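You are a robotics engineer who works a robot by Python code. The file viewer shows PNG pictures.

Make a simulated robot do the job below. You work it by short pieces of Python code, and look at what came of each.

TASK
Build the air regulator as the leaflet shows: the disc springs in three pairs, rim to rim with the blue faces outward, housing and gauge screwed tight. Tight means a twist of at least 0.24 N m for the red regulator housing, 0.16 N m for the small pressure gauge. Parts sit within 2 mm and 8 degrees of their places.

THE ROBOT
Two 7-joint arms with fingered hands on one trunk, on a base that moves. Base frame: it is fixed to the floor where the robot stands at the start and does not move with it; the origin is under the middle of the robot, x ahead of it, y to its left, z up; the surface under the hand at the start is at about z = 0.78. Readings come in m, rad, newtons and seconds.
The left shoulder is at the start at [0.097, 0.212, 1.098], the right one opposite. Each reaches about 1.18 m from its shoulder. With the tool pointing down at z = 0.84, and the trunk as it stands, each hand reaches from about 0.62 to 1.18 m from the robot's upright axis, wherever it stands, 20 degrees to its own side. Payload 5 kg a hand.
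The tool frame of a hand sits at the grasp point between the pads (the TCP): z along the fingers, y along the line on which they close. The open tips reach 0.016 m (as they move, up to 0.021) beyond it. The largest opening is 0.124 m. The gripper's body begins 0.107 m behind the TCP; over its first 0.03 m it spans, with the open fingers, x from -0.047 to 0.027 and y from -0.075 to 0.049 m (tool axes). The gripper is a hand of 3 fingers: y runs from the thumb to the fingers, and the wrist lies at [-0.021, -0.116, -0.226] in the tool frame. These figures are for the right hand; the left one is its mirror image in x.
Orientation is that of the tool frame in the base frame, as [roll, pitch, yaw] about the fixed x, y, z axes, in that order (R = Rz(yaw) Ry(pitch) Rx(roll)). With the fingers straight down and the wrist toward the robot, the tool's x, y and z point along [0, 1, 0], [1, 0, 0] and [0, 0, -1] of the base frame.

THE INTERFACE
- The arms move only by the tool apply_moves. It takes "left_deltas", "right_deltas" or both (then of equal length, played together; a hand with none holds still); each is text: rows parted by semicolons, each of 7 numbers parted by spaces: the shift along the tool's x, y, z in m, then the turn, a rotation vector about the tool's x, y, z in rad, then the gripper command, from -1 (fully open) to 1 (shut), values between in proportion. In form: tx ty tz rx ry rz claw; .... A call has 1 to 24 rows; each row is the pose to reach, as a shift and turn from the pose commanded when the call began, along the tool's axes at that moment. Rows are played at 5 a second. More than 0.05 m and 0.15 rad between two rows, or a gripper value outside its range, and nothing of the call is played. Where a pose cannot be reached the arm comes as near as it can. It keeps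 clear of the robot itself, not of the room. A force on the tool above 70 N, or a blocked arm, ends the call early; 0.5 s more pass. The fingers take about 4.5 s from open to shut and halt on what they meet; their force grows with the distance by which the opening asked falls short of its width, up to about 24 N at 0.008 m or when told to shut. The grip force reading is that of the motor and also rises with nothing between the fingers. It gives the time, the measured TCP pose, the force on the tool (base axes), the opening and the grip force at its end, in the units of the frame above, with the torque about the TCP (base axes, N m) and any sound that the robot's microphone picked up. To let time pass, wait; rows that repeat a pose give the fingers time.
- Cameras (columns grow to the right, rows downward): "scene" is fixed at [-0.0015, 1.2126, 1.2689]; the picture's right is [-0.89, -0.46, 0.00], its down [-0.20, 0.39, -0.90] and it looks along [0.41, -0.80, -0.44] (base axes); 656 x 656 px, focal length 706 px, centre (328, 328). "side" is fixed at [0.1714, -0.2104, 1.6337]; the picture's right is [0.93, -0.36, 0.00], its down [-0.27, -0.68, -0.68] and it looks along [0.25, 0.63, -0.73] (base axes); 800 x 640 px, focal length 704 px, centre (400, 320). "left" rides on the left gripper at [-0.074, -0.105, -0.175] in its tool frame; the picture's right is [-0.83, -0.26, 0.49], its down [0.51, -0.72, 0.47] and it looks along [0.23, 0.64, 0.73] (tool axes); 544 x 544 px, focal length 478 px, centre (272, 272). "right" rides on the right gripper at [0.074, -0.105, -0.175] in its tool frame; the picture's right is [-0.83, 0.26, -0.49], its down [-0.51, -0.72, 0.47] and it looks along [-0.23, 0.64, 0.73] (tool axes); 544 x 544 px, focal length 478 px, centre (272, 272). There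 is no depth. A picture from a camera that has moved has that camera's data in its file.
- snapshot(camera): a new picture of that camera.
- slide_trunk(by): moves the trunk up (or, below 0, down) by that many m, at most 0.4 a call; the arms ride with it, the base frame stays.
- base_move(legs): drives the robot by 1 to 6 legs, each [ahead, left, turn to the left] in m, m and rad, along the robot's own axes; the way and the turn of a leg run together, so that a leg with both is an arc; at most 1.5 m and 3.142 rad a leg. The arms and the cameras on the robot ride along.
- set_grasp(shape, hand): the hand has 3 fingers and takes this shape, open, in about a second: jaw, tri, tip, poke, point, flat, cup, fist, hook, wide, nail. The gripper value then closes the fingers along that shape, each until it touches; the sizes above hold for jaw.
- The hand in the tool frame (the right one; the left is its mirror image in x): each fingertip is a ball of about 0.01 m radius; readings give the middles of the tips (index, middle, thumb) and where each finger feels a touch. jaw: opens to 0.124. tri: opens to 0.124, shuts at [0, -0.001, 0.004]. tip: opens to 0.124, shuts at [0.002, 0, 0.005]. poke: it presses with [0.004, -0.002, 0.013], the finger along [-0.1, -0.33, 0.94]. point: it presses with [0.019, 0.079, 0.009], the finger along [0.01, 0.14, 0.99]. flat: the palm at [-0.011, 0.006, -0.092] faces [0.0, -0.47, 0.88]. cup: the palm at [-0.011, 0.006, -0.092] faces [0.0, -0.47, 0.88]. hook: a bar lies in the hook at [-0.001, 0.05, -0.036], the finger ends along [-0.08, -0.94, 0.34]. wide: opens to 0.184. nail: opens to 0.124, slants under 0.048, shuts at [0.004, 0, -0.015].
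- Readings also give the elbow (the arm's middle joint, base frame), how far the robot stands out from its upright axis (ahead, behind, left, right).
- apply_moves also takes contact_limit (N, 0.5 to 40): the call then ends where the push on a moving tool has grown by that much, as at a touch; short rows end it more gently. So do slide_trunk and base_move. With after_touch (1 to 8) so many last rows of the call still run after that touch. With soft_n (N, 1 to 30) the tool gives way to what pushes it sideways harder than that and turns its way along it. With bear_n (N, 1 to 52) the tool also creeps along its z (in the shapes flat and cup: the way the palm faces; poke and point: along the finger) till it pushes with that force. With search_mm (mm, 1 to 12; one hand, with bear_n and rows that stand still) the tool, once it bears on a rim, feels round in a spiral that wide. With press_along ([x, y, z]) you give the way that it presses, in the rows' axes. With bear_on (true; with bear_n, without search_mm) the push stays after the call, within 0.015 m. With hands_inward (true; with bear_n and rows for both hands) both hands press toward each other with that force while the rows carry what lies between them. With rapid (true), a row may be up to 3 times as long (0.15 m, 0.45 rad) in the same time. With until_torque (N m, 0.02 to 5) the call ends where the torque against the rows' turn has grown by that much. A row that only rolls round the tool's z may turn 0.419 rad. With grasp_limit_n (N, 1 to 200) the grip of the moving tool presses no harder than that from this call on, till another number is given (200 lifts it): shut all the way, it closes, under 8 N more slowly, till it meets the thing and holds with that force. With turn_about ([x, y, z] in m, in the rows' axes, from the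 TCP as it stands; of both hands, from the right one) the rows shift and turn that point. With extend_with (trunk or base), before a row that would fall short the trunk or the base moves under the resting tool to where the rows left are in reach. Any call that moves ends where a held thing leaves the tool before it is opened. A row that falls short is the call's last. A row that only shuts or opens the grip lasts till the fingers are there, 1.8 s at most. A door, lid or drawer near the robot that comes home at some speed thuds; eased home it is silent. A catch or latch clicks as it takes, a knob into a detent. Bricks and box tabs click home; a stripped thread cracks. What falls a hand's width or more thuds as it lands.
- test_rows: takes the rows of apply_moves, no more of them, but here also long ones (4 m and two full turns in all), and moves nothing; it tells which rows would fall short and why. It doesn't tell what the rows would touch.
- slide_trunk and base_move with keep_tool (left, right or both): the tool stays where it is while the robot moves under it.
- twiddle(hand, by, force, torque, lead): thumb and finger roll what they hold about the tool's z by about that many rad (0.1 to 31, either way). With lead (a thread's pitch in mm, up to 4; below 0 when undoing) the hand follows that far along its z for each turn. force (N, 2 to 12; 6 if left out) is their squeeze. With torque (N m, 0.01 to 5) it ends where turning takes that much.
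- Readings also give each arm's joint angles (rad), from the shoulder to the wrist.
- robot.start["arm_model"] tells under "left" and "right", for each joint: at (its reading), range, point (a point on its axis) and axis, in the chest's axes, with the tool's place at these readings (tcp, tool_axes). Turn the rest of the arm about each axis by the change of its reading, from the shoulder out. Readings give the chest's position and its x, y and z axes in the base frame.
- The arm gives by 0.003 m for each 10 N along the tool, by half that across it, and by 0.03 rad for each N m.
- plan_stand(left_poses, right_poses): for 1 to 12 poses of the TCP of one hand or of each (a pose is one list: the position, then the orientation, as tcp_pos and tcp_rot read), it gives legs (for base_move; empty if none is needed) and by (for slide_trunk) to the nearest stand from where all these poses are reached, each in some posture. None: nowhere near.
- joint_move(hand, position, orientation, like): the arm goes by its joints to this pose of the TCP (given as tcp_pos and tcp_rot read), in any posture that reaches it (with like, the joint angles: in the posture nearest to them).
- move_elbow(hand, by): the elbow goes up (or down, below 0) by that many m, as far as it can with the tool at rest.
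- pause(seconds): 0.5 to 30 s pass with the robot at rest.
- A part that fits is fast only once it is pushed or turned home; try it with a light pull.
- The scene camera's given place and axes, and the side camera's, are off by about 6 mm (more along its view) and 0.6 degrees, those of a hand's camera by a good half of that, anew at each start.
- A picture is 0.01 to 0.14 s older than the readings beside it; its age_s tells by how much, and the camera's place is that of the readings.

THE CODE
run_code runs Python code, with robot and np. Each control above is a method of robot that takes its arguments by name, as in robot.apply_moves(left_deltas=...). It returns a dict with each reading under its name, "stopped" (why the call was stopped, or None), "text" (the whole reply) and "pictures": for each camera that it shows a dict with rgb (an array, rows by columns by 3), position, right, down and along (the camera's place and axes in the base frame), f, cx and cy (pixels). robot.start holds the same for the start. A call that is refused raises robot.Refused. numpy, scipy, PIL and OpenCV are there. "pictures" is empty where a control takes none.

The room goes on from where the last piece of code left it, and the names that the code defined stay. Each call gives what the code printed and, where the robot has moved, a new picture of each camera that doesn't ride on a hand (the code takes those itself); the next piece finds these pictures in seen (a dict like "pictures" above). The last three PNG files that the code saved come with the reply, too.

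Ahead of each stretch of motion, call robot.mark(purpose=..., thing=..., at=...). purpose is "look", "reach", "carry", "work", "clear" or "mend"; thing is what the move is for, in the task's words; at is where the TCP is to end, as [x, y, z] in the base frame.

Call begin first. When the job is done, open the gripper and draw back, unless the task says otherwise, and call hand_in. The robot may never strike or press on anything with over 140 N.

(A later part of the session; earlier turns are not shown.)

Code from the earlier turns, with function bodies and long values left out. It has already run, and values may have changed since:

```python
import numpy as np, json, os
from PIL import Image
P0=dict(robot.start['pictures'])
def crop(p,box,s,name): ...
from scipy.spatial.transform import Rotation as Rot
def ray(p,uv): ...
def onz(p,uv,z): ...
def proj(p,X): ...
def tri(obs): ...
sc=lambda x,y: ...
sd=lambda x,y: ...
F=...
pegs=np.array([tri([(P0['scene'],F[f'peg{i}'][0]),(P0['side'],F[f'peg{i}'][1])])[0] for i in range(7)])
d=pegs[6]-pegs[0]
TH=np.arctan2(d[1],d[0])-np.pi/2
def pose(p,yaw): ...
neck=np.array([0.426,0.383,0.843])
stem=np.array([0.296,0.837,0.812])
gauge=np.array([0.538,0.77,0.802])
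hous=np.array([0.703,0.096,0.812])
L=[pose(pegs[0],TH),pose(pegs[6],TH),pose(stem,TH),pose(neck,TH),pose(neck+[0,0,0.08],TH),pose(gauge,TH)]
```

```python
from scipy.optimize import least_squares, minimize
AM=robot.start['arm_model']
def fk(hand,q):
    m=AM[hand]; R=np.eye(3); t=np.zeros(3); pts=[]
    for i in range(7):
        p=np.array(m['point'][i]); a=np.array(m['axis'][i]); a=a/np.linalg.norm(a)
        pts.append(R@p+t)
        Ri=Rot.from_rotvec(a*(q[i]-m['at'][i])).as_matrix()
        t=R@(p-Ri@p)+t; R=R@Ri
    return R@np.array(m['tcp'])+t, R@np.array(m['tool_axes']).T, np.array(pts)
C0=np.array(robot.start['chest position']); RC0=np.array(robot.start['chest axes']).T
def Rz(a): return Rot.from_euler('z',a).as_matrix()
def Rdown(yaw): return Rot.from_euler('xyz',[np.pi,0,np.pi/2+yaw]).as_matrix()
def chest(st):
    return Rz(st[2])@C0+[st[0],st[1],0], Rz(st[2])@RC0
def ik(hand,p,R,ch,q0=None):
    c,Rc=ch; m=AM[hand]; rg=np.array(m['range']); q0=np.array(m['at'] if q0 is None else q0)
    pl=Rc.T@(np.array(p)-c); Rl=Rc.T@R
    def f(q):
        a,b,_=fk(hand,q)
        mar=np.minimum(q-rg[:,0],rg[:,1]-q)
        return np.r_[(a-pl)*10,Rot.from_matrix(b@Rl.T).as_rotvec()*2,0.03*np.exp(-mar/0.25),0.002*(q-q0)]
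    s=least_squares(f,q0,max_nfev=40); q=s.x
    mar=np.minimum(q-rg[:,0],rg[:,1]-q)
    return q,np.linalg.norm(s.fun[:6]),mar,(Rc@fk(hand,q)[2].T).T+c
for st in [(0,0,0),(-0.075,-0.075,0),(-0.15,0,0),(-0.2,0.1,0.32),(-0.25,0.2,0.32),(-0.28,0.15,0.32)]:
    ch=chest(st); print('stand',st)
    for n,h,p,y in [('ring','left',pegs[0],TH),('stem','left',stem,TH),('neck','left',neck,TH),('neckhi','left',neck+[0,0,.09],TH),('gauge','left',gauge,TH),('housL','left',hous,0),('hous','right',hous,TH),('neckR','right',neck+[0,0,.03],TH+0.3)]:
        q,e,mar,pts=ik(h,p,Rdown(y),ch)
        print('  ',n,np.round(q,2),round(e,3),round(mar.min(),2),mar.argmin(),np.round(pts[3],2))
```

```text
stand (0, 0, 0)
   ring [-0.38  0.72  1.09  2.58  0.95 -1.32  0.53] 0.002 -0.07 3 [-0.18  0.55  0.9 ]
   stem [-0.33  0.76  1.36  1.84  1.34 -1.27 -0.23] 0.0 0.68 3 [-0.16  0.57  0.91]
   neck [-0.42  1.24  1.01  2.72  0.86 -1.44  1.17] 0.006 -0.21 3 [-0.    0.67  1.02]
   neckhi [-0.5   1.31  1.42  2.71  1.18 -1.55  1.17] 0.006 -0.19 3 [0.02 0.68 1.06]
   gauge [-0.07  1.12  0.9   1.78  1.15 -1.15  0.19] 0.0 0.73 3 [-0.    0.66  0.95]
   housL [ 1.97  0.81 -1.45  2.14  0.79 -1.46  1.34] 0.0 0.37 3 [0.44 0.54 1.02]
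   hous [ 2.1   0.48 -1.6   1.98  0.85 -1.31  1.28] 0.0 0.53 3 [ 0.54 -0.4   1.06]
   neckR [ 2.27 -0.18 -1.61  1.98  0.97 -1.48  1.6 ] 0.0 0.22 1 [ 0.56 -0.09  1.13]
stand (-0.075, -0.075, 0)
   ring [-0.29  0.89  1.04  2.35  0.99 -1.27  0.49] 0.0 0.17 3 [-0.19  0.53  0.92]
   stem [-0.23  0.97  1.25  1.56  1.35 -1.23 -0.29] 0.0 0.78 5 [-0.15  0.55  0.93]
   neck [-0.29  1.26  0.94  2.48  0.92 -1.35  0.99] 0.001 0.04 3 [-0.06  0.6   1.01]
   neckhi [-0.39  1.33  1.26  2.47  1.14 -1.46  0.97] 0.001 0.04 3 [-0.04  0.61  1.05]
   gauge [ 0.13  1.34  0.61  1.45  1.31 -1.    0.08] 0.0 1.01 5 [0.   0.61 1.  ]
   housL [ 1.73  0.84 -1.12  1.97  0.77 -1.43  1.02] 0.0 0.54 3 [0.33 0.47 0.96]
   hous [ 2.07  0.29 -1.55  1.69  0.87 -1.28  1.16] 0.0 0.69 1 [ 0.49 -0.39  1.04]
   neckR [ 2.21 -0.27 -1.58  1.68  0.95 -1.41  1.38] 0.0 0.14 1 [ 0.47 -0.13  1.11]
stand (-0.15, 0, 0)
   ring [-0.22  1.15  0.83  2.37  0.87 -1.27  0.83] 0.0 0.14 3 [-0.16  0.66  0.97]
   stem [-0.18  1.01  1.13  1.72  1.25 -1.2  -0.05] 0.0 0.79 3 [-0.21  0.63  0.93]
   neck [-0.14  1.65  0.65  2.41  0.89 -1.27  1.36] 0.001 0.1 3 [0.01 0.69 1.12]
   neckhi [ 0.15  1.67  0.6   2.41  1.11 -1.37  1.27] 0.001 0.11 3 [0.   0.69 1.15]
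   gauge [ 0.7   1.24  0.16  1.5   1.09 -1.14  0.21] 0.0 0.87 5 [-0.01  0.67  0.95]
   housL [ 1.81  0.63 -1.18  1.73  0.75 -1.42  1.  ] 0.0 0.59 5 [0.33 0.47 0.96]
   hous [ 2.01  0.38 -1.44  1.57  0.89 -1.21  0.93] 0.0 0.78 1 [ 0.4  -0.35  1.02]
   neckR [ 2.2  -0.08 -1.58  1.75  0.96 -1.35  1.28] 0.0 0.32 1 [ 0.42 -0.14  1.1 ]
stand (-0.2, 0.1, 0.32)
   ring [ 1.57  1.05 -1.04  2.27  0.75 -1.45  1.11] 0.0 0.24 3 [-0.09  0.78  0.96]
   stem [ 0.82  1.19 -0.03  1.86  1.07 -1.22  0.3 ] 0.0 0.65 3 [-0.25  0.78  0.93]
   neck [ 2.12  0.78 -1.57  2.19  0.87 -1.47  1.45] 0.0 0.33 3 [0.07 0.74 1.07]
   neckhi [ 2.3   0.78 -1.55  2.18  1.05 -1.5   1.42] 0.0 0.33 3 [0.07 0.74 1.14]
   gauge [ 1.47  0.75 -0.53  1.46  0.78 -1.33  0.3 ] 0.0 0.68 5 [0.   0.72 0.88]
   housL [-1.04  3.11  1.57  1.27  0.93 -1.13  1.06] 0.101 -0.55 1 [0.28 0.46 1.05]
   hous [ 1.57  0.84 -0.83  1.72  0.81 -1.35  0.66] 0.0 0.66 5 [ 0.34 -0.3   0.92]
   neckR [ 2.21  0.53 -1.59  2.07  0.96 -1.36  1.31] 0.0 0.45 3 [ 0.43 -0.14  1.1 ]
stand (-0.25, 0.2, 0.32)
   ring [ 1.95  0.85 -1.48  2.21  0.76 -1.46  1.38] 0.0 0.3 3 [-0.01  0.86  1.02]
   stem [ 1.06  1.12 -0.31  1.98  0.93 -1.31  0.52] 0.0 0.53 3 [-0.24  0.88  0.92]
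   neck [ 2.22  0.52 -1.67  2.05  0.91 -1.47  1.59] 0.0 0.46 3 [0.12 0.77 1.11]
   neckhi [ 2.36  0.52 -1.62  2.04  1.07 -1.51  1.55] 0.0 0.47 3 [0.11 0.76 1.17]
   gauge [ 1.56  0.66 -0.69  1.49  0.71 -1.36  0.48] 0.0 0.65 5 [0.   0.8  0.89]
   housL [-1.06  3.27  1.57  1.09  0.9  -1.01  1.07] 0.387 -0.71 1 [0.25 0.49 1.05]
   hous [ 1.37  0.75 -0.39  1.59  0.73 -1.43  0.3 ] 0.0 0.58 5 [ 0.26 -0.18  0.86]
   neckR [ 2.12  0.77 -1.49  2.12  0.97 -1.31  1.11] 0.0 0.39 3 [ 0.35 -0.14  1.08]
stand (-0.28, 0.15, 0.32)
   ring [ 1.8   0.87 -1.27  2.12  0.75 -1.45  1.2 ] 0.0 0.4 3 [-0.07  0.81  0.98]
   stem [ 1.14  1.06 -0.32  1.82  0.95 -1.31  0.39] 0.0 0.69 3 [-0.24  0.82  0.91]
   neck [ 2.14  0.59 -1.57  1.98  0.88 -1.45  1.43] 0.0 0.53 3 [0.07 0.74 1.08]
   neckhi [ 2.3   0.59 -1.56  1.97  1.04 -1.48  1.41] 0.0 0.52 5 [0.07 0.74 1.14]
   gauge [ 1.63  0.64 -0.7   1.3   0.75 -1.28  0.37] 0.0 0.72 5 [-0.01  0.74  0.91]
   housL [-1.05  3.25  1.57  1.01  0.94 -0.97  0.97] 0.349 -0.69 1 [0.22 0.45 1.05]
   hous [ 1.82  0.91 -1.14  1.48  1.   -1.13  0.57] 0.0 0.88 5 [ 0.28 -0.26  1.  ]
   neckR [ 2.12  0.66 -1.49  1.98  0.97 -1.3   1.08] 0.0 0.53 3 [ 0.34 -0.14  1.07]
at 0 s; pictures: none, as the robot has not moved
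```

```python
for st in [(-0.15,-0.12,0),(-0.2,-0.1,0),(-0.15,-0.15,0.15),(-0.2,-0.12,0.15),(-0.15,-0.18,0.3),(-0.2,-0.12,0.32)]:
    ch=chest(st); print('stand',st)
    for n,h,p,y in [('ring','left',pegs[0],TH),('stem','left',stem,TH),('neck','left',neck,TH),('neckhi','left',neck+[0,0,.09],TH),('gauge','left',gauge,TH),('hous','right',hous,TH),('neckR','right',neck+[0,0,.03],TH+0.3),('neckR','right',neck+[0,0,.03],TH+0.7)]:
        q,e,mar,pts=ik(h,p,Rdown(y),ch)
        print('  ',n,np.round(q,2),round(e,3),round(mar.min(),2),mar.argmin(),np.round(pts[3],2))
print(onz(P0['side'],(22,335),0), onz(P0['scene'],(655,600),0),onz(P0['scene'],(655,450),0),onz(P0['scene'],(610,600),0))
```

```text
stand (-0.15, -0.12, 0)
   ring [-0.19  1.05  0.92  2.15  1.   -1.22  0.49] 0.0 0.36 3 [-0.19  0.52  0.94]
   stem [-0.08  1.13  1.08  1.34  1.36 -1.17 -0.32] 0.0 0.83 5 [-0.15  0.54  0.95]
   neck [-0.15  1.37  0.78  2.27  0.96 -1.25  0.93] 0.0 0.25 3 [-0.08  0.57  1.03]
   neckhi [-0.23  1.42  1.06  2.26  1.13 -1.38  0.89] 0.0 0.25 3 [-0.07  0.57  1.06]
   gauge [ 1.    1.16  0.1   1.12  1.09 -1.18 -0.15] 0.0 0.83 5 [0.05 0.53 0.94]
   hous [ 2.05  0.15 -1.51  1.39  0.89 -1.21  1.01] 0.0 0.55 1 [ 0.42 -0.37  1.03]
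   neckR [ 2.19 -0.33 -1.57  1.42  0.97 -1.31  1.21] 0.001 0.07 1 [ 0.39 -0.14  1.1 ]
   neckR [ 2.18 -0.27 -1.56  1.42  1.13 -1.09  0.77] 0.0 0.13 1 [ 0.4  -0.17  1.09]
stand (-0.2, -0.1, 0)
   ring [-0.11  1.18  0.79  2.11  0.98 -1.19  0.61] 0.0 0.41 3 [-0.19  0.56  0.96]
   stem [-0.01  1.19  0.96  1.34  1.35 -1.14 -0.24] 0.0 0.87 5 [-0.18  0.57  0.96]
   neck [-0.12  1.56  0.67  2.19  0.97 -1.16  1.06] 0.0 0.32 3 [-0.07  0.59  1.09]
   neckhi [-0.06  1.57  0.83  2.18  1.13 -1.31  0.98] 0.0 0.33 3 [-0.07  0.59  1.1 ]
   gauge [ 1.2   1.07  0.01  1.05  0.96 -1.22 -0.16] 0.0 0.79 5 [0.05 0.53 0.93]
   hous [ 2.05  0.14 -1.48  1.25  0.93 -1.15  0.89] 0.0 0.54 1 [ 0.37 -0.34  1.03]
   neckR [ 2.19 -0.28 -1.57  1.38  0.99 -1.26  1.13] 0.0 0.12 1 [ 0.35 -0.14  1.1 ]
   neckR [ 2.18 -0.22 -1.56  1.36  1.17 -1.05  0.67] 0.0 0.18 1 [ 0.35 -0.17  1.09]
stand (-0.15, -0.15, 0.15)
   ring [-0.    1.29  0.63  2.06  1.05 -1.1   0.54] 0.0 0.45 3 [-0.2   0.53  0.99]
   stem [ 0.22  1.35  0.57  1.23  1.52 -1.04 -0.34] 0.0 0.97 5 [-0.16  0.54  1.01]
   neck [ 0.89  1.32 -0.2   2.17  0.94 -1.32  0.83] 0.0 0.34 3 [-0.09  0.54  0.99]
   neckhi [ 1.22  1.39 -0.37  2.17  1.1  -1.41  0.82] 0.0 0.35 3 [-0.08  0.55  1.04]
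   gauge [ 1.41  0.94 -0.09  0.95  0.9  -1.25 -0.29] 0.0 0.76 5 [0.08 0.49 0.92]
   hous [ 2.05  0.29 -1.49  1.46  0.87 -1.25  1.08] 0.0 0.7 1 [ 0.45 -0.38  1.03]
   neckR [ 2.19 -0.21 -1.57  1.44  0.96 -1.34  1.26] 0.0 0.19 1 [ 0.41 -0.14  1.1 ]
   neckR [ 2.17 -0.15 -1.55  1.44  1.09 -1.12  0.82] 0.0 0.25 1 [ 0.42 -0.17  1.09]
stand (-0.2, -0.12, 0.15)
   ring [ 0.27  1.44  0.28  2.03  1.03 -1.03  0.71] 0.0 0.48 3 [-0.19  0.58  1.04]
   stem [ 0.52  1.33  0.32  1.26  1.41 -1.07 -0.23] 0.0 0.94 5 [-0.18  0.57  0.99]
   neck [ 1.23  1.22 -0.51  2.11  0.89 -1.39  0.85] 0.0 0.41 3 [-0.08  0.56  0.97]
   neckhi [ 1.59  1.29 -0.74  2.1   1.05 -1.45  0.87] 0.0 0.41 3 [-0.06  0.57  1.03]
   gauge [ 1.5   0.85 -0.12  0.91  0.81 -1.25 -0.27] 0.0 0.76 5 [0.07 0.5  0.92]
   hous [ 2.02  0.31 -1.43  1.35  0.88 -1.21  0.94] 0.0 0.71 1 [ 0.4  -0.36  1.02]
   neckR [ 2.19 -0.14 -1.57  1.43  0.97 -1.3   1.18] 0.0 0.26 1 [ 0.38 -0.14  1.1 ]
   neckR [ 2.16 -0.08 -1.53  1.42  1.12 -1.1   0.73] 0.0 0.32 1 [ 0.38 -0.17  1.08]
stand (-0.15, -0.18, 0.3)
   ring [ 0.78  1.19 -0.05  1.95  1.01 -1.23  0.42] 0.0 0.56 3 [-0.19  0.49  0.93]
   stem [ 1.17  1.12 -0.03  1.07  1.22 -1.25 -0.44] 0.0 0.76 5 [-0.12  0.5   0.94]
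   neck [ 1.3   1.14 -0.56  2.06  0.92 -1.38  0.71] 0.0 0.45 3 [-0.09  0.51  0.95]
   neckhi [ 1.63  1.21 -0.76  2.06  1.08 -1.43  0.74] 0.0 0.46 3 [-0.08  0.52  1.02]
   gauge [ 1.69  0.69 -0.12  0.69  0.71 -1.23 -0.46] 0.0 0.66 3 [0.12 0.44 0.95]
   hous [ 2.05  0.44 -1.5   1.52  0.87 -1.27  1.14] 0.0 0.73 5 [ 0.48 -0.39  1.04]
   neckR [ 2.2  -0.09 -1.58  1.46  0.96 -1.36  1.3 ] 0.0 0.31 1 [ 0.43 -0.14  1.1 ]
   neckR [ 2.15 -0.03 -1.53  1.47  1.05 -1.16  0.86] 0.0 0.37 1 [ 0.45 -0.17  1.08]
stand (-0.2, -0.12, 0.32)
   ring [ 1.08  1.09 -0.34  1.97  0.9  -1.32  0.53] 0.0 0.54 3 [-0.18  0.55  0.9 ]
   stem [ 1.2   1.07 -0.1   1.22  1.14 -1.25 -0.27] 0.0 0.75 5 [-0.16  0.56  0.92]
   neck [ 1.57  1.01 -0.86  2.03  0.87 -1.41  0.84] 0.0 0.49 3 [-0.07  0.56  0.96]
   neckhi [ 1.88  1.06 -1.06  2.02  1.04 -1.44  0.87] 0.0 0.49 3 [-0.06  0.57  1.04]
   gauge [ 1.68  0.61 -0.19  0.77  0.68 -1.24 -0.33] 0.0 0.74 3 [0.08 0.48 0.94]
   hous [ 2.    0.55 -1.41  1.49  0.87 -1.24  1.  ] 0.0 0.77 5 [ 0.42 -0.37  1.02]
   neckR [ 2.2   0.08 -1.58  1.56  0.97 -1.34  1.26] 0.0 0.48 1 [ 0.41 -0.14  1.1 ]
   neckR [ 2.07  0.13 -1.42  1.56  1.02 -1.21  0.76] 0.0 0.53 1 [ 0.42 -0.17  1.05]
[-0.3915  1.5724  0.    ] [-0.1324 -0.1721  0.    ] [-0.0834 -0.7928  0.    ] [-0.0408 -0.1253  0.    ]
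at 0 s; pictures: none, as the robot has not moved
```

```python
S=dict(robot.start)
def upd(r,show=True,hand=None):
    S.update({k:v for k,v in r.items() if k!='pictures'})
    if show:
        if hand is None: print(r['text'])
        else:
            o='right' if hand=='left' else 'left'
            print('\n'.join(l for l in r['text'].split('\n') if not l.startswith((o+'_','chest','stands','trunk','robot x'))))
    return r
def Tof(hand): return np.array(S[hand+'_tcp_pos']),Rot.from_euler('xyz',S[hand+'_tcp_rot']).as_matrix()
th=0.32; V=np.array([[np.sin(th),-(1-np.cos(th))],[1-np.cos(th),np.sin(th)]])/th
al=np.linalg.solve(V,[-0.185,-0.09])
robot.mark(purpose='reach',thing='O-ring',at=[0.419,0.522,1.064])
r=upd(robot.base_move(legs=[[float(al[0]),float(al[1]),th]],keep_tool='both'))
```

```text
clock: 5.0
left_tcp_pos: [0.4193, 0.5227, 1.0628]
left_tcp_rot: [-3.141, -0.001, 1.577]
left_ft_force: [0.1, -0.3, 0.6]
left_moment: [-0.02, 0.0, 0.01]
left_gripper_width: 0.1237
left_gripper_force: 0.1
left_shape: jaw
left_fingertips: [[-0.0083, 0.0712, 0.0045], [0.0164, 0.0714, 0.005], [-0.0001, -0.072, 0.002]]
left_joint angles: [-0.098, 2.009, 0.885, 1.754, 1.775, -0.991, 0.23]
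left_elbow: [-0.1352, 0.5944, 1.2525]
right_tcp_pos: [0.6926, 0.0415, 1.0757]
right_tcp_rot: [-3.141, 0.003, 1.576]
right_ft_force: [0.4, 0.2, -0.5]
right_moment: [-0.02, -0.02, 0.02]
right_gripper_width: 0.1237
right_gripper_force: 0.0
right_shape: jaw
right_fingertips: [[0.0085, 0.0712, 0.0049], [-0.0161, 0.0721, 0.0056], [-0.0001, -0.0718, 0.0016]]
right_joint angles: [2.103, 0.555, -0.993, 1.593, 0.846, -1.848, 1.047]
right_elbow: [0.4461, -0.343, 1.0789]
trunk travel left (down, up): [-0.287, 0.276]
robot x, y, heading: [-0.1823, -0.0951, 0.325]
stands out: [0.963, 0.296, 0.723, 0.534]
chest position: [-0.1084, -0.0657, 1.1098]
chest axes: [[0.7711, 0.2583, -0.5819], [-0.3177, 0.9482, -0.0001], [0.5518, 0.1849, 0.8132]]
at 5 s; pictures: scene, side
```

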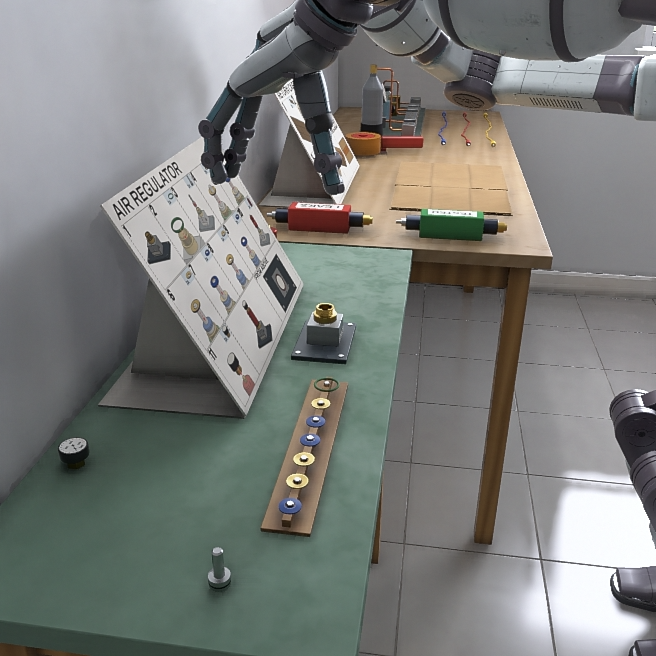

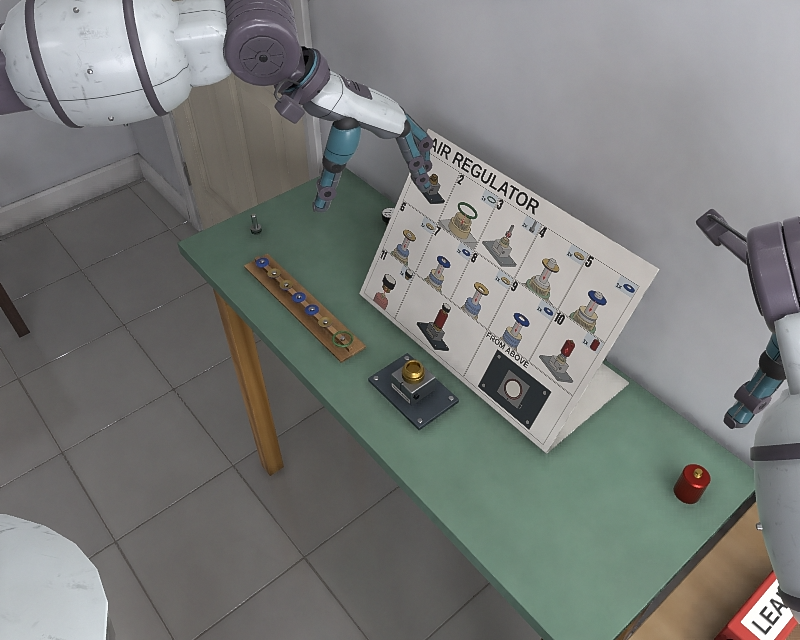

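```python
from scipy.interpolate import PchipInterpolator
G={'left':-1.0,'right':-1.0}
def gw(w): return float(np.clip(1-2*w/0.124,-1,1))
def mkrows(hand,wps,R1=None,g=None,step=0.03,gspan=(0,1),rspan=(0,1),nmin=2,hold=0,rnd=0.025):
    p0,R0=Tof(hand); pts=np.array([p0]+[np.array(w,float) for w in wps])
    # polyline with rounded corners
    path=[pts[0]]
    for i in range(1,len(pts)-1):
        a=pts[i-1]-pts[i]; b=pts[i+1]-pts[i]
        A=pts[i]+a*min(rnd/np.linalg.norm(a),0.5); B=pts[i]+b*min(rnd/np.linalg.norm(b),0.5)
        for t in np.linspace(0,1,9): path.append((1-t)**2*A+2*t*(1-t)*pts[i]+t*t*B)
    path.append(pts[-1]); path=np.array(path)
    s=np.r_[0,np.cumsum(np.linalg.norm(np.diff(path,axis=0),axis=1))]; L=s[-1]
    rv=np.zeros(3) if R1 is None else Rot.from_matrix(R0.T@R1).as_rotvec()
    n=int(max(nmin,np.ceil(1.35*L/step),np.ceil(1.35*np.linalg.norm(rv)/0.12/(rspan[1]-rspan[0])))); n=min(n,24-hold)
    g0=G[hand]; g1=g0 if g is None else g; rows=[]
    for k in range(1,n+1):
        t=k/n; e=0.3*t+0.7*(3*t*t-2*t**3)
        p=np.array([np.interp(e*L,s,path[:,j]) for j in range(3)])
        gg=g0+(g1-g0)*np.clip((t-gspan[0])/(gspan[1]-gspan[0]),0,1)
        rows.append(np.r_[R0.T@(p-p0),rv*np.clip((e-rspan[0])/(rspan[1]-rspan[0]),0,1),gg])
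    rows+= [rows[-1]]*hold
    return rows
def txt(rows): return '; '.join(' '.join(f'{v:.5f}' for v in r) for r in rows)
def play(hand,rows,show=True,**kw):
    r=robot.apply_moves(**{hand+'_deltas':txt(rows)},**kw); G[hand]=float(rows[-1][6]); return upd(r,show,hand)
def go(hand,wps,R1=None,g=None,step=0.03,gspan=(0,1),rspan=(0,1),nmin=2,hold=0,rnd=0.025,show=True,**kw):
    return play(hand,mkrows(hand,wps,R1,g,step,gspan,rspan,nmin,hold,rnd),show,**kw)
PICS={}
def snap(cam,name,n=4,save=None):
    rs=[robot.snapshot(camera=cam) for _ in range(n)]
    p=dict(rs[-1]['pictures'][cam]); p['rgb']=np.mean([r['pictures'][cam]['rgb'] for r in rs],0).round().astype(np.uint8)
    p['S']=dict(S); PICS[name]=p
    if save: crop(p,(0,0,p['rgb'].shape[1],p['rgb'].shape[0]),2,save)
    return p
def mark(purpose,thing,at): robot.mark(purpose=purpose,thing=thing,at=[round(float(v),4) for v in at])
RD=Rdown(TH)
tgt=np.array([0.357,0.511,0.90])
mark('reach','O-ring',[0.357,0.511,0.80])
r=upd(robot.set_grasp(shape='tip',hand='left'),True,'left')
rows=mkrows('left',[tgt],RD,gw(0.05))
print(robot.test_rows(left_deltas=txt(rows))['text'])
r=go('left',[tgt],RD,gw(0.05),nmin=12)
print(r['pictures'].keys())
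p=snap('left','a1',save='c1.png')
```

```text
clock: 6.0
left_tcp_pos: [0.4192, 0.5224, 1.0631]
left_tcp_rot: [-3.141, -0.001, 1.577]
left_ft_force: [0.0, -0.2, 0.0]
left_moment: [0.01, -0.02, -0.01]
left_gripper_width: 0.116
left_gripper_force: 0.2
left_shape: tip
left_fingertips: [[-0.0012, 0.0703, 0.0029], [0.0126, -0.0044, -0.0545], [-0.0001, -0.072, 0.002]]
left_joint angles: [-0.098, 2.009, 0.885, 1.756, 1.773, -0.991, 0.232]
left_elbow: [-0.1352, 0.5944, 1.2525]
every row is in reach
left fingertips at the last pose, as now bent (base frame): [[0.425, 0.533, 0.897], [0.349, 0.523, 0.956], [0.288, 0.489, 0.898]]
clock: 9.4
left_tcp_pos: [0.358, 0.512, 0.8996]
left_tcp_rot: [3.142, 0.004, 1.887]
left_ft_force: [0.0, 0.0, 0.8]
left_moment: [0.0, 0.0, -0.01]
left_gripper_width: 0.054
left_gripper_force: 13.3
left_shape: tip
left_fingertips: [[-0.0006, 0.035, 0.0047], [0.013, -0.0027, -0.0561], [-0.0005, -0.0378, 0.0041]]
left_joint angles: [-0.152, 1.852, 0.717, 2.059, 1.239, -0.93, 0.855]
left_elbow: [-0.182, 0.6114, 1.1933]
left joints allow a turn about the tool's z of: [3.491, -2.443]
dict_keys([])
at 9 s; pictures: scene, side, c1.png
```

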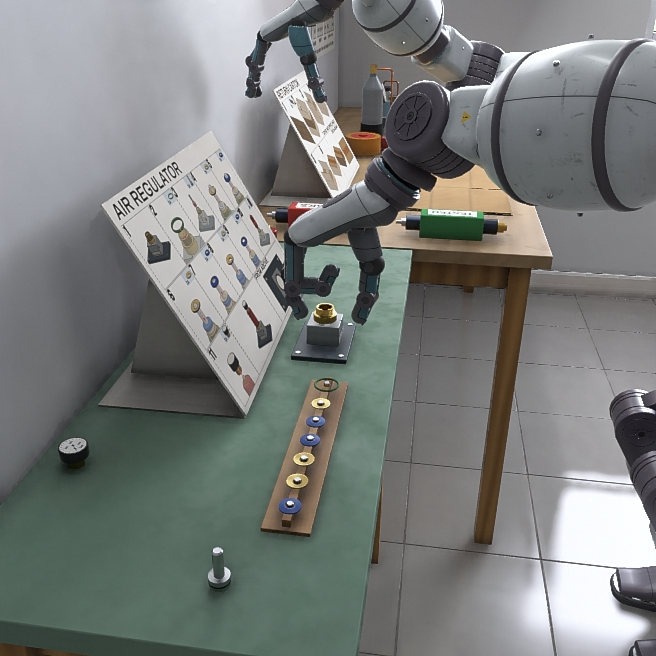

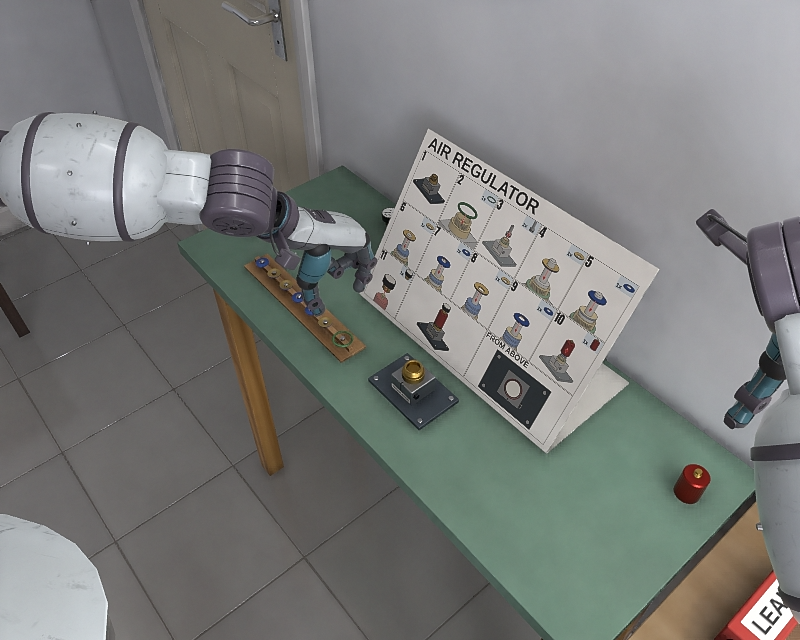

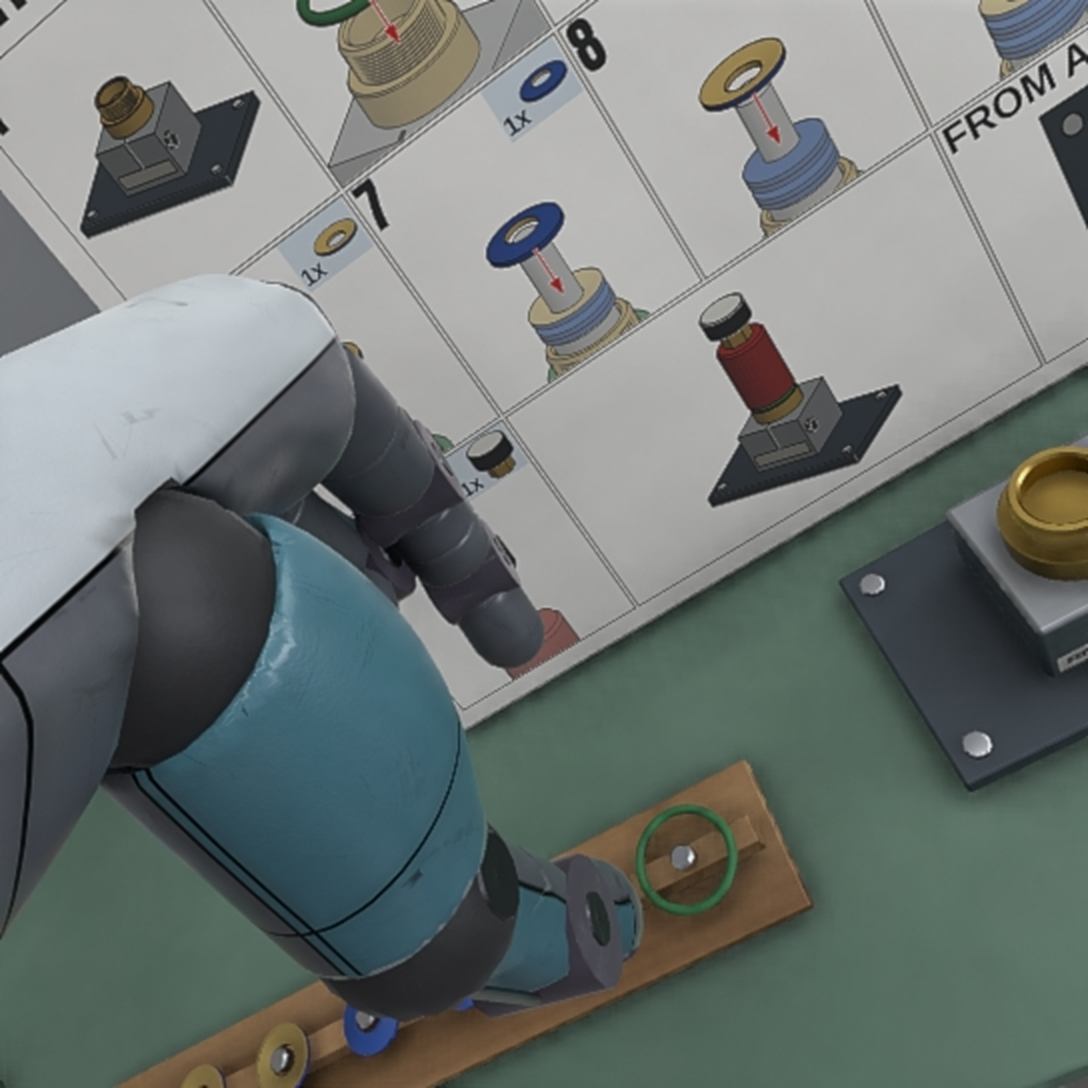

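```python
import cv2
from PIL import ImageDraw
def tiles(items,name,h=14,s=10,cols=5):
    # items: (pic,(u,v),label); crosshair at (u,v) in continuous coords (pixel centre = +0.5)
    W=2*h*s; rows=(len(items)+cols-1)//cols; out=Image.new('RGB',(W*min(cols,len(items)),W*rows))
    for i,(p,uv,l) in enumerate(items):
        im=Image.fromarray(p['rgb']).transform((W,W),Image.AFFINE,(1/s,0,uv[0]-h,0,1/s,uv[1]-h),Image.BICUBIC)
        d=ImageDraw.Draw(im); c=W/2
        for a,b in [((c-18,c),(c-5,c)),((c+5,c),(c+18,c)),((c,c-18),(c,c-5)),((c,c+5),(c,c+18))]: d.line([a,b],fill=(255,0,255))
        d.text((3,3),l,fill=(255,255,0)); d.rectangle([0,0,W-1,W-1],outline=(0,0,0))
        out.paste(im,((i%cols)*W,(i//cols)*W))
    out.save(name)
snap('scene','sc1',6); snap('side','sd1',6)
PICS['l0']=P0['left']; PICS['r0']=P0['right']; PICS['l0']['S']=PICS['r0']['S']=dict(robot.start)
OB={}
for k,(a,b) in F.items():
    if k in('gauge',): continue
    OB[k]={'sc1':a,'sd1':b}
OB['peg0']['a1']=(341.7,428.2); OB['rackc1']['a1']=(373,380.3); OB['rackc2']['a1']=(406,452); OB['scr1']['a1']=(436.5,292); OB['scr2']['a1']=(489,371.8)
OB['peg4']['a1']=(140.7,529.5)
OB['scr1']['l0']=(491,416.7); OB['rackc1']['l0']=(468,500.5)
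OB['platec1']={'a1':(419.5,290.5),'l0':(477,418),'sc1':sc(255,378),'sd1':sd(886,764)}
OB['g1']={'a1':(251.5,207.5),'l0':(335.8,386.8),'sd1':sd(925,367)}
OB['g2']={'a1':(351.5,139.5),'l0':(400.8,319.8)}
OB['g3']={'a1':(465,65.7),'l0':(467,254.3)}
OB['g4']={'a1':(171.5,94.5),'l0':(265.6,321.6)}
OB['g5']={'a1':(318.3,303),'l0':(397.3,444.3),'sd1':sd(828,592)}
OB['g6']={'a1':(521.8,181.5),'l0':(520.6,317.8),'sd1':sd(1170,883)}
tiles([(PICS[n],uv,k+' '+n) for k,o in OB.items() for n,uv in o.items() if n in('a1','l0')],'c1.png',h=12,s=10,cols=6)
tiles([(PICS[n],uv,k+' '+n) for k,o in OB.items() for n,uv in o.items() if n in('sc1','sd1')],'c2.png',h=10,s=10,cols=7)
print(PICS['a1']['position'],Tof('left')[1].T@(PICS['a1']['position']-Tof('left')[0]))
```

```text
[0.2795 0.4095 1.0739] [-0.0737 -0.1066 -0.174 ]
at 9 s; pictures: c1.png, c2.png
```

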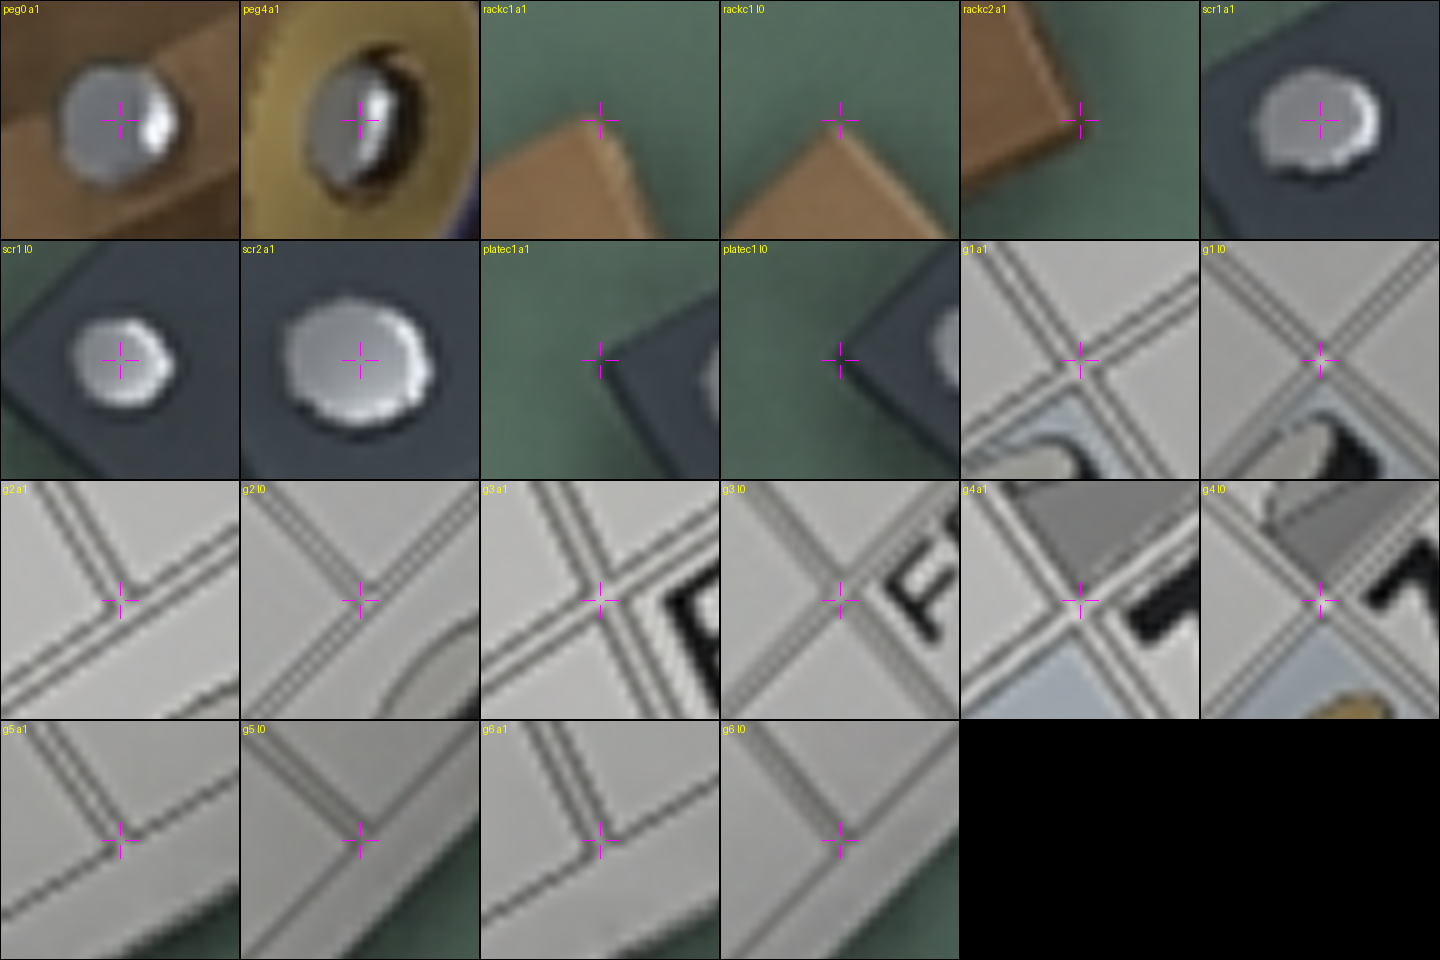

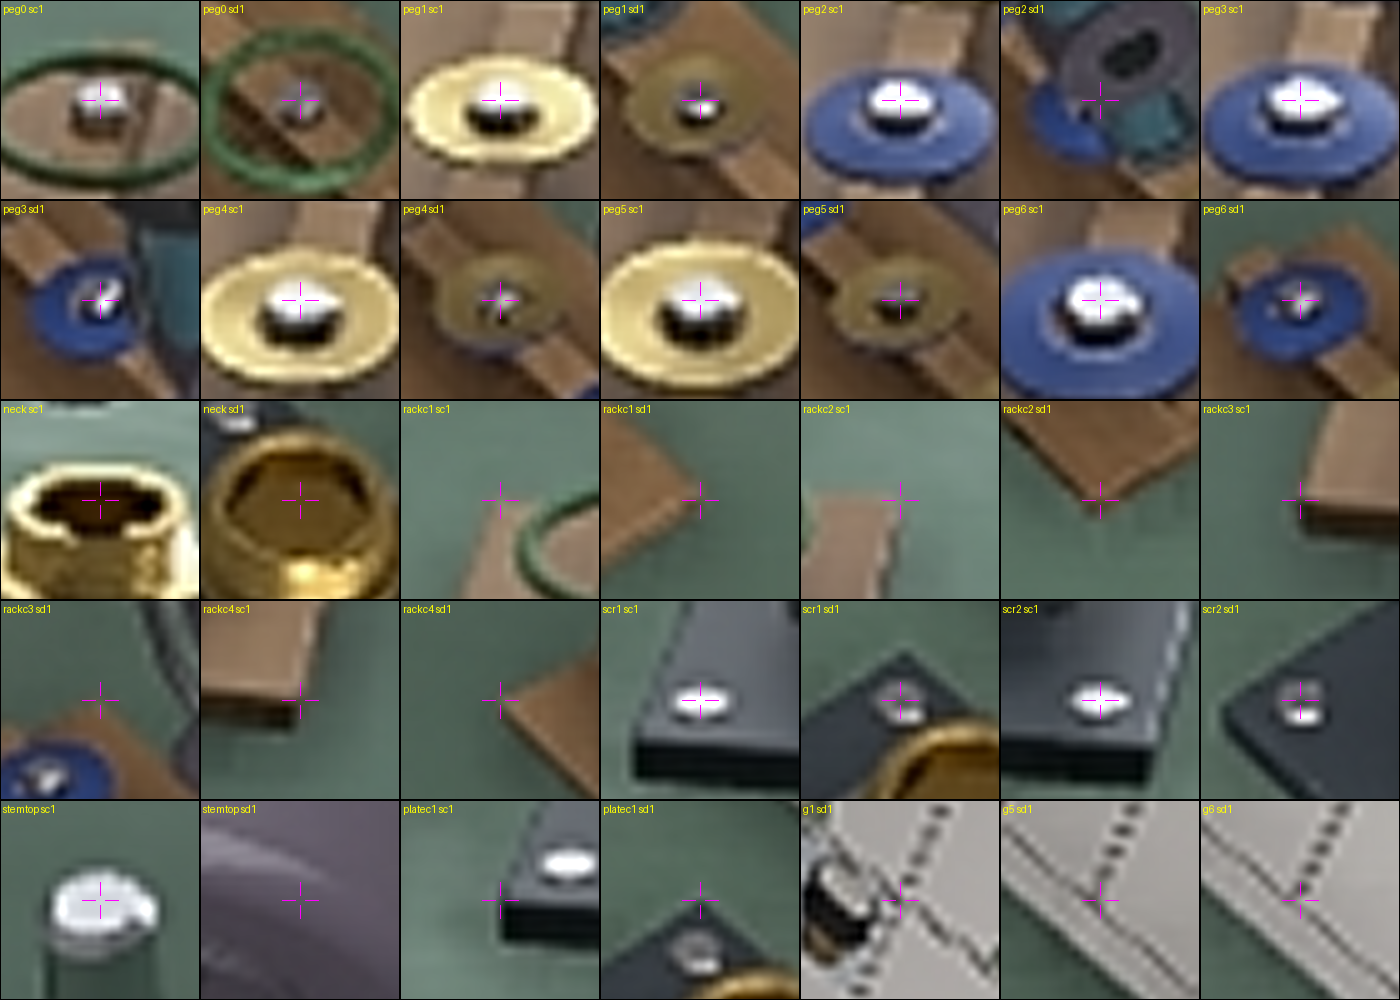

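```python
for i in range(2):
    r=robot.snapshot(camera='left'); print(r['text']); print({a:b for a,b in r['pictures']['left'].items() if a!='rgb'})
for n in ['l0','a1']:
    p=PICS[n]; R=Rot.from_euler('xyz',p['S']['left_tcp_rot']).as_matrix()
    print(R.T@(p['position']-p['S']['left_tcp_pos']),R.T@p['right'],R.T@p['down'],R.T@p['along'])
print(open('now.json').read()[:1500])
```

```text
taken
{'position': array([0.2795, 0.4095, 1.0739]), 'right': array([ 0.0086, -0.8717, -0.4898]), 'down': array([-0.8427,  0.2574, -0.4729]), 'along': array([ 0.5383,  0.4168, -0.7324]), 'f': 478.0, 'cx': 272.0, 'cy': 272.0, 'age_s': 0.042}
taken
{'position': array([0.2795, 0.4095, 1.0739]), 'right': array([ 0.0086, -0.8717, -0.4898]), 'down': array([-0.8427,  0.2574, -0.4729]), 'along': array([ 0.5383,  0.4168, -0.7324]), 'f': 478.0, 'cx': 272.0, 'cy': 272.0, 'age_s': 0.042}
[-0.0728 -0.1038 -0.1741] [-0.8302 -0.2623  0.4919] [ 0.5068 -0.7226  0.4702] [0.2321 0.6397 0.7328]
[-0.0737 -0.1066 -0.174 ] [-0.8292 -0.2627  0.4932] [ 0.5086 -0.7207  0.4712] [0.2317 0.6415 0.7312]
{"scene": "pics/050_scene", "side": "pics/050_side"}
at 9 s; pictures: none, as the robot has not moved
```

```python
def snap(cam,name,n=1,save=None):
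    p=dict(robot.snapshot(camera=cam)['pictures'][cam]); p['S']=dict(S); p['cam']=cam; PICS[name]=p
    if save: crop(p,(0,0,p['rgb'].shape[1],p['rgb'].shape[0]),2,save)
    return p
for n,c in dict(sc1='scene',sd1='side',l0='left',r0='right',a1='left').items(): PICS[n]['cam']=c
EXT={'left':np.zeros(6),'right':np.zeros(6)}; DP={}; PT={}
def nomR(p):
    U,_,Vt=np.linalg.svd(np.array([p['right'],p['down'],p['along']]).T); return U@Vt
def camd(p,d):
    R=nomR(p); q=dict(p); q['position']=np.array(p['position'])+R@d[:3]; R=R@Rot.from_rotvec(d[3:]).as_matrix()
    q['right'],q['down'],q['along']=R.T; q['R']=R; return q
def cam(n):
    p=PICS[n]; return camd(p,DP.get(n,EXT.get(p['cam'],np.zeros(6))))
SIG={}
def posenoise(p,d,e):
    # difference of picture correction and mount correction, expressed at the TCP
    dr=d[3:]-e[3:]; tc=np.array([0,0.044,0.212])
    return np.r_[(d[:3]-e[:3]+np.cross(dr,tc))/0.0007,dr/0.002]
TIPOBS=[]
def BA(verbose=True):
    from scipy.sparse import lil_matrix
    ks=[k for k in OB if len(OB[k])>=2]; ns=sorted({n for k in ks for n in OB[k]})
    ob={n:(np.array([i for i,k in enumerate(ks) if n in OB[k]]),np.array([OB[k][n] for k in ks if n in OB[k]],float),np.array([SIG.get(k,0.4) for k in ks if n in OB[k]])) for n in ns}
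    def solveX(cs):
        A=np.zeros((len(ks),3,3)); b=np.zeros((len(ks),3))
        for n in ns:
            c=cs[n]; I,uv,sg=ob[n]; a=(uv-[c['cx'],c['cy']])/c['f']
            w=c['f']/np.maximum((X0[I]-c['position'])@c['along'],0.05)
            for j,ax in enumerate(['right','down']):
                m=(c[ax][None]-a[:,j:j+1]*c['along'][None])*w[:,None]
                A[I]+=m[:,:,None]*m[:,None,:]; b[I]+=m*(m@c['position'])[:,None]
        A+=np.eye(3)*10.; b+=X0*10.
        return np.linalg.solve(A,b[...,None])[...,0]
    X0=np.array([PT[k] if k in PT else tri([(cam(n),uv) for n,uv in OB[k].items()])[0] for k in ks])
    def f(x,full=False):
        E={'left':x[:6],'right':x[6:12]}; cs={n:camd(PICS[n],x[12+6*i:18+6*i]) for i,n in enumerate(ns)}; X=solveX(cs); out=[]; rs={}
        for i,n in enumerate(ns):
            I,uv,sg=ob[n]; e=(proj(cs[n],X[I])-uv); rs[n]=e; z=(e/sg[:,None]).ravel(); out.append(np.sign(z)*np.sqrt(4*np.log1p(z*z/4)))
            d=x[12+6*i:18+6*i]; c=PICS[n]['cam']
            out.append(posenoise(PICS[n],d,E[c]) if c in E else d/np.array([.005,.005,.009,.008,.008,.008]))
        for e in E.values(): out.append(e/np.array([.003,.003,.005,.005,.005,.005]))
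        for h,Xt,uv,sg in TIPOBS: out.append((proj(toolcam(h,E[h]),Xt)-uv)/sg)
        return (X,rs) if full else np.concatenate(out)
    x0=np.r_[EXT['left'],EXT['right'],np.concatenate([DP.get(n,EXT.get(PICS[n]['cam'],np.zeros(6))) for n in ns])]
    s=least_squares(f,x0,x_scale=0.001,max_nfev=25); x=s.x; X,rs=f(x,True)
    EXT['left'],EXT['right']=x[:6].copy(),x[6:12].copy()
    for i,n in enumerate(ns): DP[n]=x[12+6*i:18+6*i].copy()
    for i,k in enumerate(ks): PT[k]=X[i]
    if verbose:
        print('EXT',EXT)
        for n in ns: print(n,len(rs[n]),'rms',np.sqrt((rs[n]**2).mean()).round(2),DP[n])
TC={'left':dict(position=np.array([-0.074,-0.105,-0.175]),right=np.array([-0.8298,-0.2625,0.4924]),down=np.array([0.5075,-0.7218,0.4706]),along=np.array([0.2319,0.6404,0.7322]),f=478.,cx=272.,cy=272.),
    'right':dict(position=np.array([0.074,-0.105,-0.175]),right=np.array([-0.8298,0.2625,-0.4924]),down=np.array([-0.5075,-0.7218,0.4706]),along=np.array([-0.2319,0.6404,0.7322]),f=478.,cx=272.,cy=272.)}
def toolcam(h,e=None): return camd(TC[h],EXT[h] if e is None else e)
OB['peg0']['a1']=(340.9,428.5); OB['peg4']['a1']=(139.3,529.8); OB['scr1']['a1']=(436.3,292.0)
OB['stud']={'r0':(10+445/8,390+293/8),'sd1':(650+388/8,440+255/8)}
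BA()
for k in PT: print(k,PT[k])
for n in ['l0','a1']:
    print(proj(toolcam('left'),PICS[n]['S']['left_fingertips']))
tiles([(PICS['a1'],proj(toolcam('left'),PICS['a1']['S']['left_fingertips'][0]),'idx'),(PICS['a1'],proj(toolcam('left'),PICS['a1']['S']['left_fingertips'][2]),'th'),(PICS['l0'],proj(toolcam('left'),PICS['l0']['S']['left_fingertips'][0]),'idx')],'c1.png',h=40,s=6)
```

```text
EXT {'left': array([-0.001 , -0.0008, -0.0014,  0.0016,  0.0013, -0.003 ]), 'right': array([ 0.0017, -0.0005,  0.0024,  0.0009,  0.0022, -0.0003])}
a1 13 rms 0.1 [-0.0014 -0.0007 -0.0014  0.002   0.0013 -0.0037]
l0 9 rms 0.21 [-0.0006 -0.0009 -0.0013  0.0014  0.0016 -0.0028]
r0 1 rms 0.02 [ 0.0017 -0.0005  0.0025  0.0009  0.0024 -0.0003]
sc1 16 rms 0.12 [-0.0004  0.0043  0.0006 -0.0059 -0.0018 -0.0018]
sd1 20 rms 0.19 [ 0.0006 -0.0005  0.0039  0.0036 -0.0023  0.0067]
peg0 [0.3572 0.519  0.7956]
peg1 [0.3429 0.5633 0.7954]
peg2 [0.3306 0.5986 0.7958]
peg3 [0.3187 0.6348 0.7958]
peg4 [0.3066 0.6706 0.7962]
peg5 [0.2947 0.7069 0.7962]
peg6 [0.2825 0.7429 0.7968]
neck [0.4259 0.3906 0.837 ]
rackc1 [0.3892 0.4999 0.7816]
rackc2 [0.3429 0.4848 0.7818]
rackc3 [0.2978 0.7743 0.7837]
rackc4 [0.2509 0.7591 0.7838]
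scr1 [0.4393 0.4494 0.787 ]
scr2 [0.3807 0.4298 0.7869]
stemtop [0.2951 0.8462 0.8181]
platec1 [0.4441 0.4602 0.7852]
g1 [0.4932 0.5472 0.8641]
g2 [0.5197 0.4717 0.8648]
g3 [0.545  0.3961 0.8643]
g4 [0.5354 0.5619 0.9396]
g5 [0.452  0.5332 0.7884]
g6 [0.5055 0.3812 0.7884]
stud [0.7031 0.0964 0.8309]
[[250.5146 257.0295]
 [214.5881 279.8853]
 [321.8201 549.3358]]
[[254.8852 315.7658]
 [162.5757 346.8238]
 [296.9726 456.3412]]
at 9 s; pictures: c1.png
```

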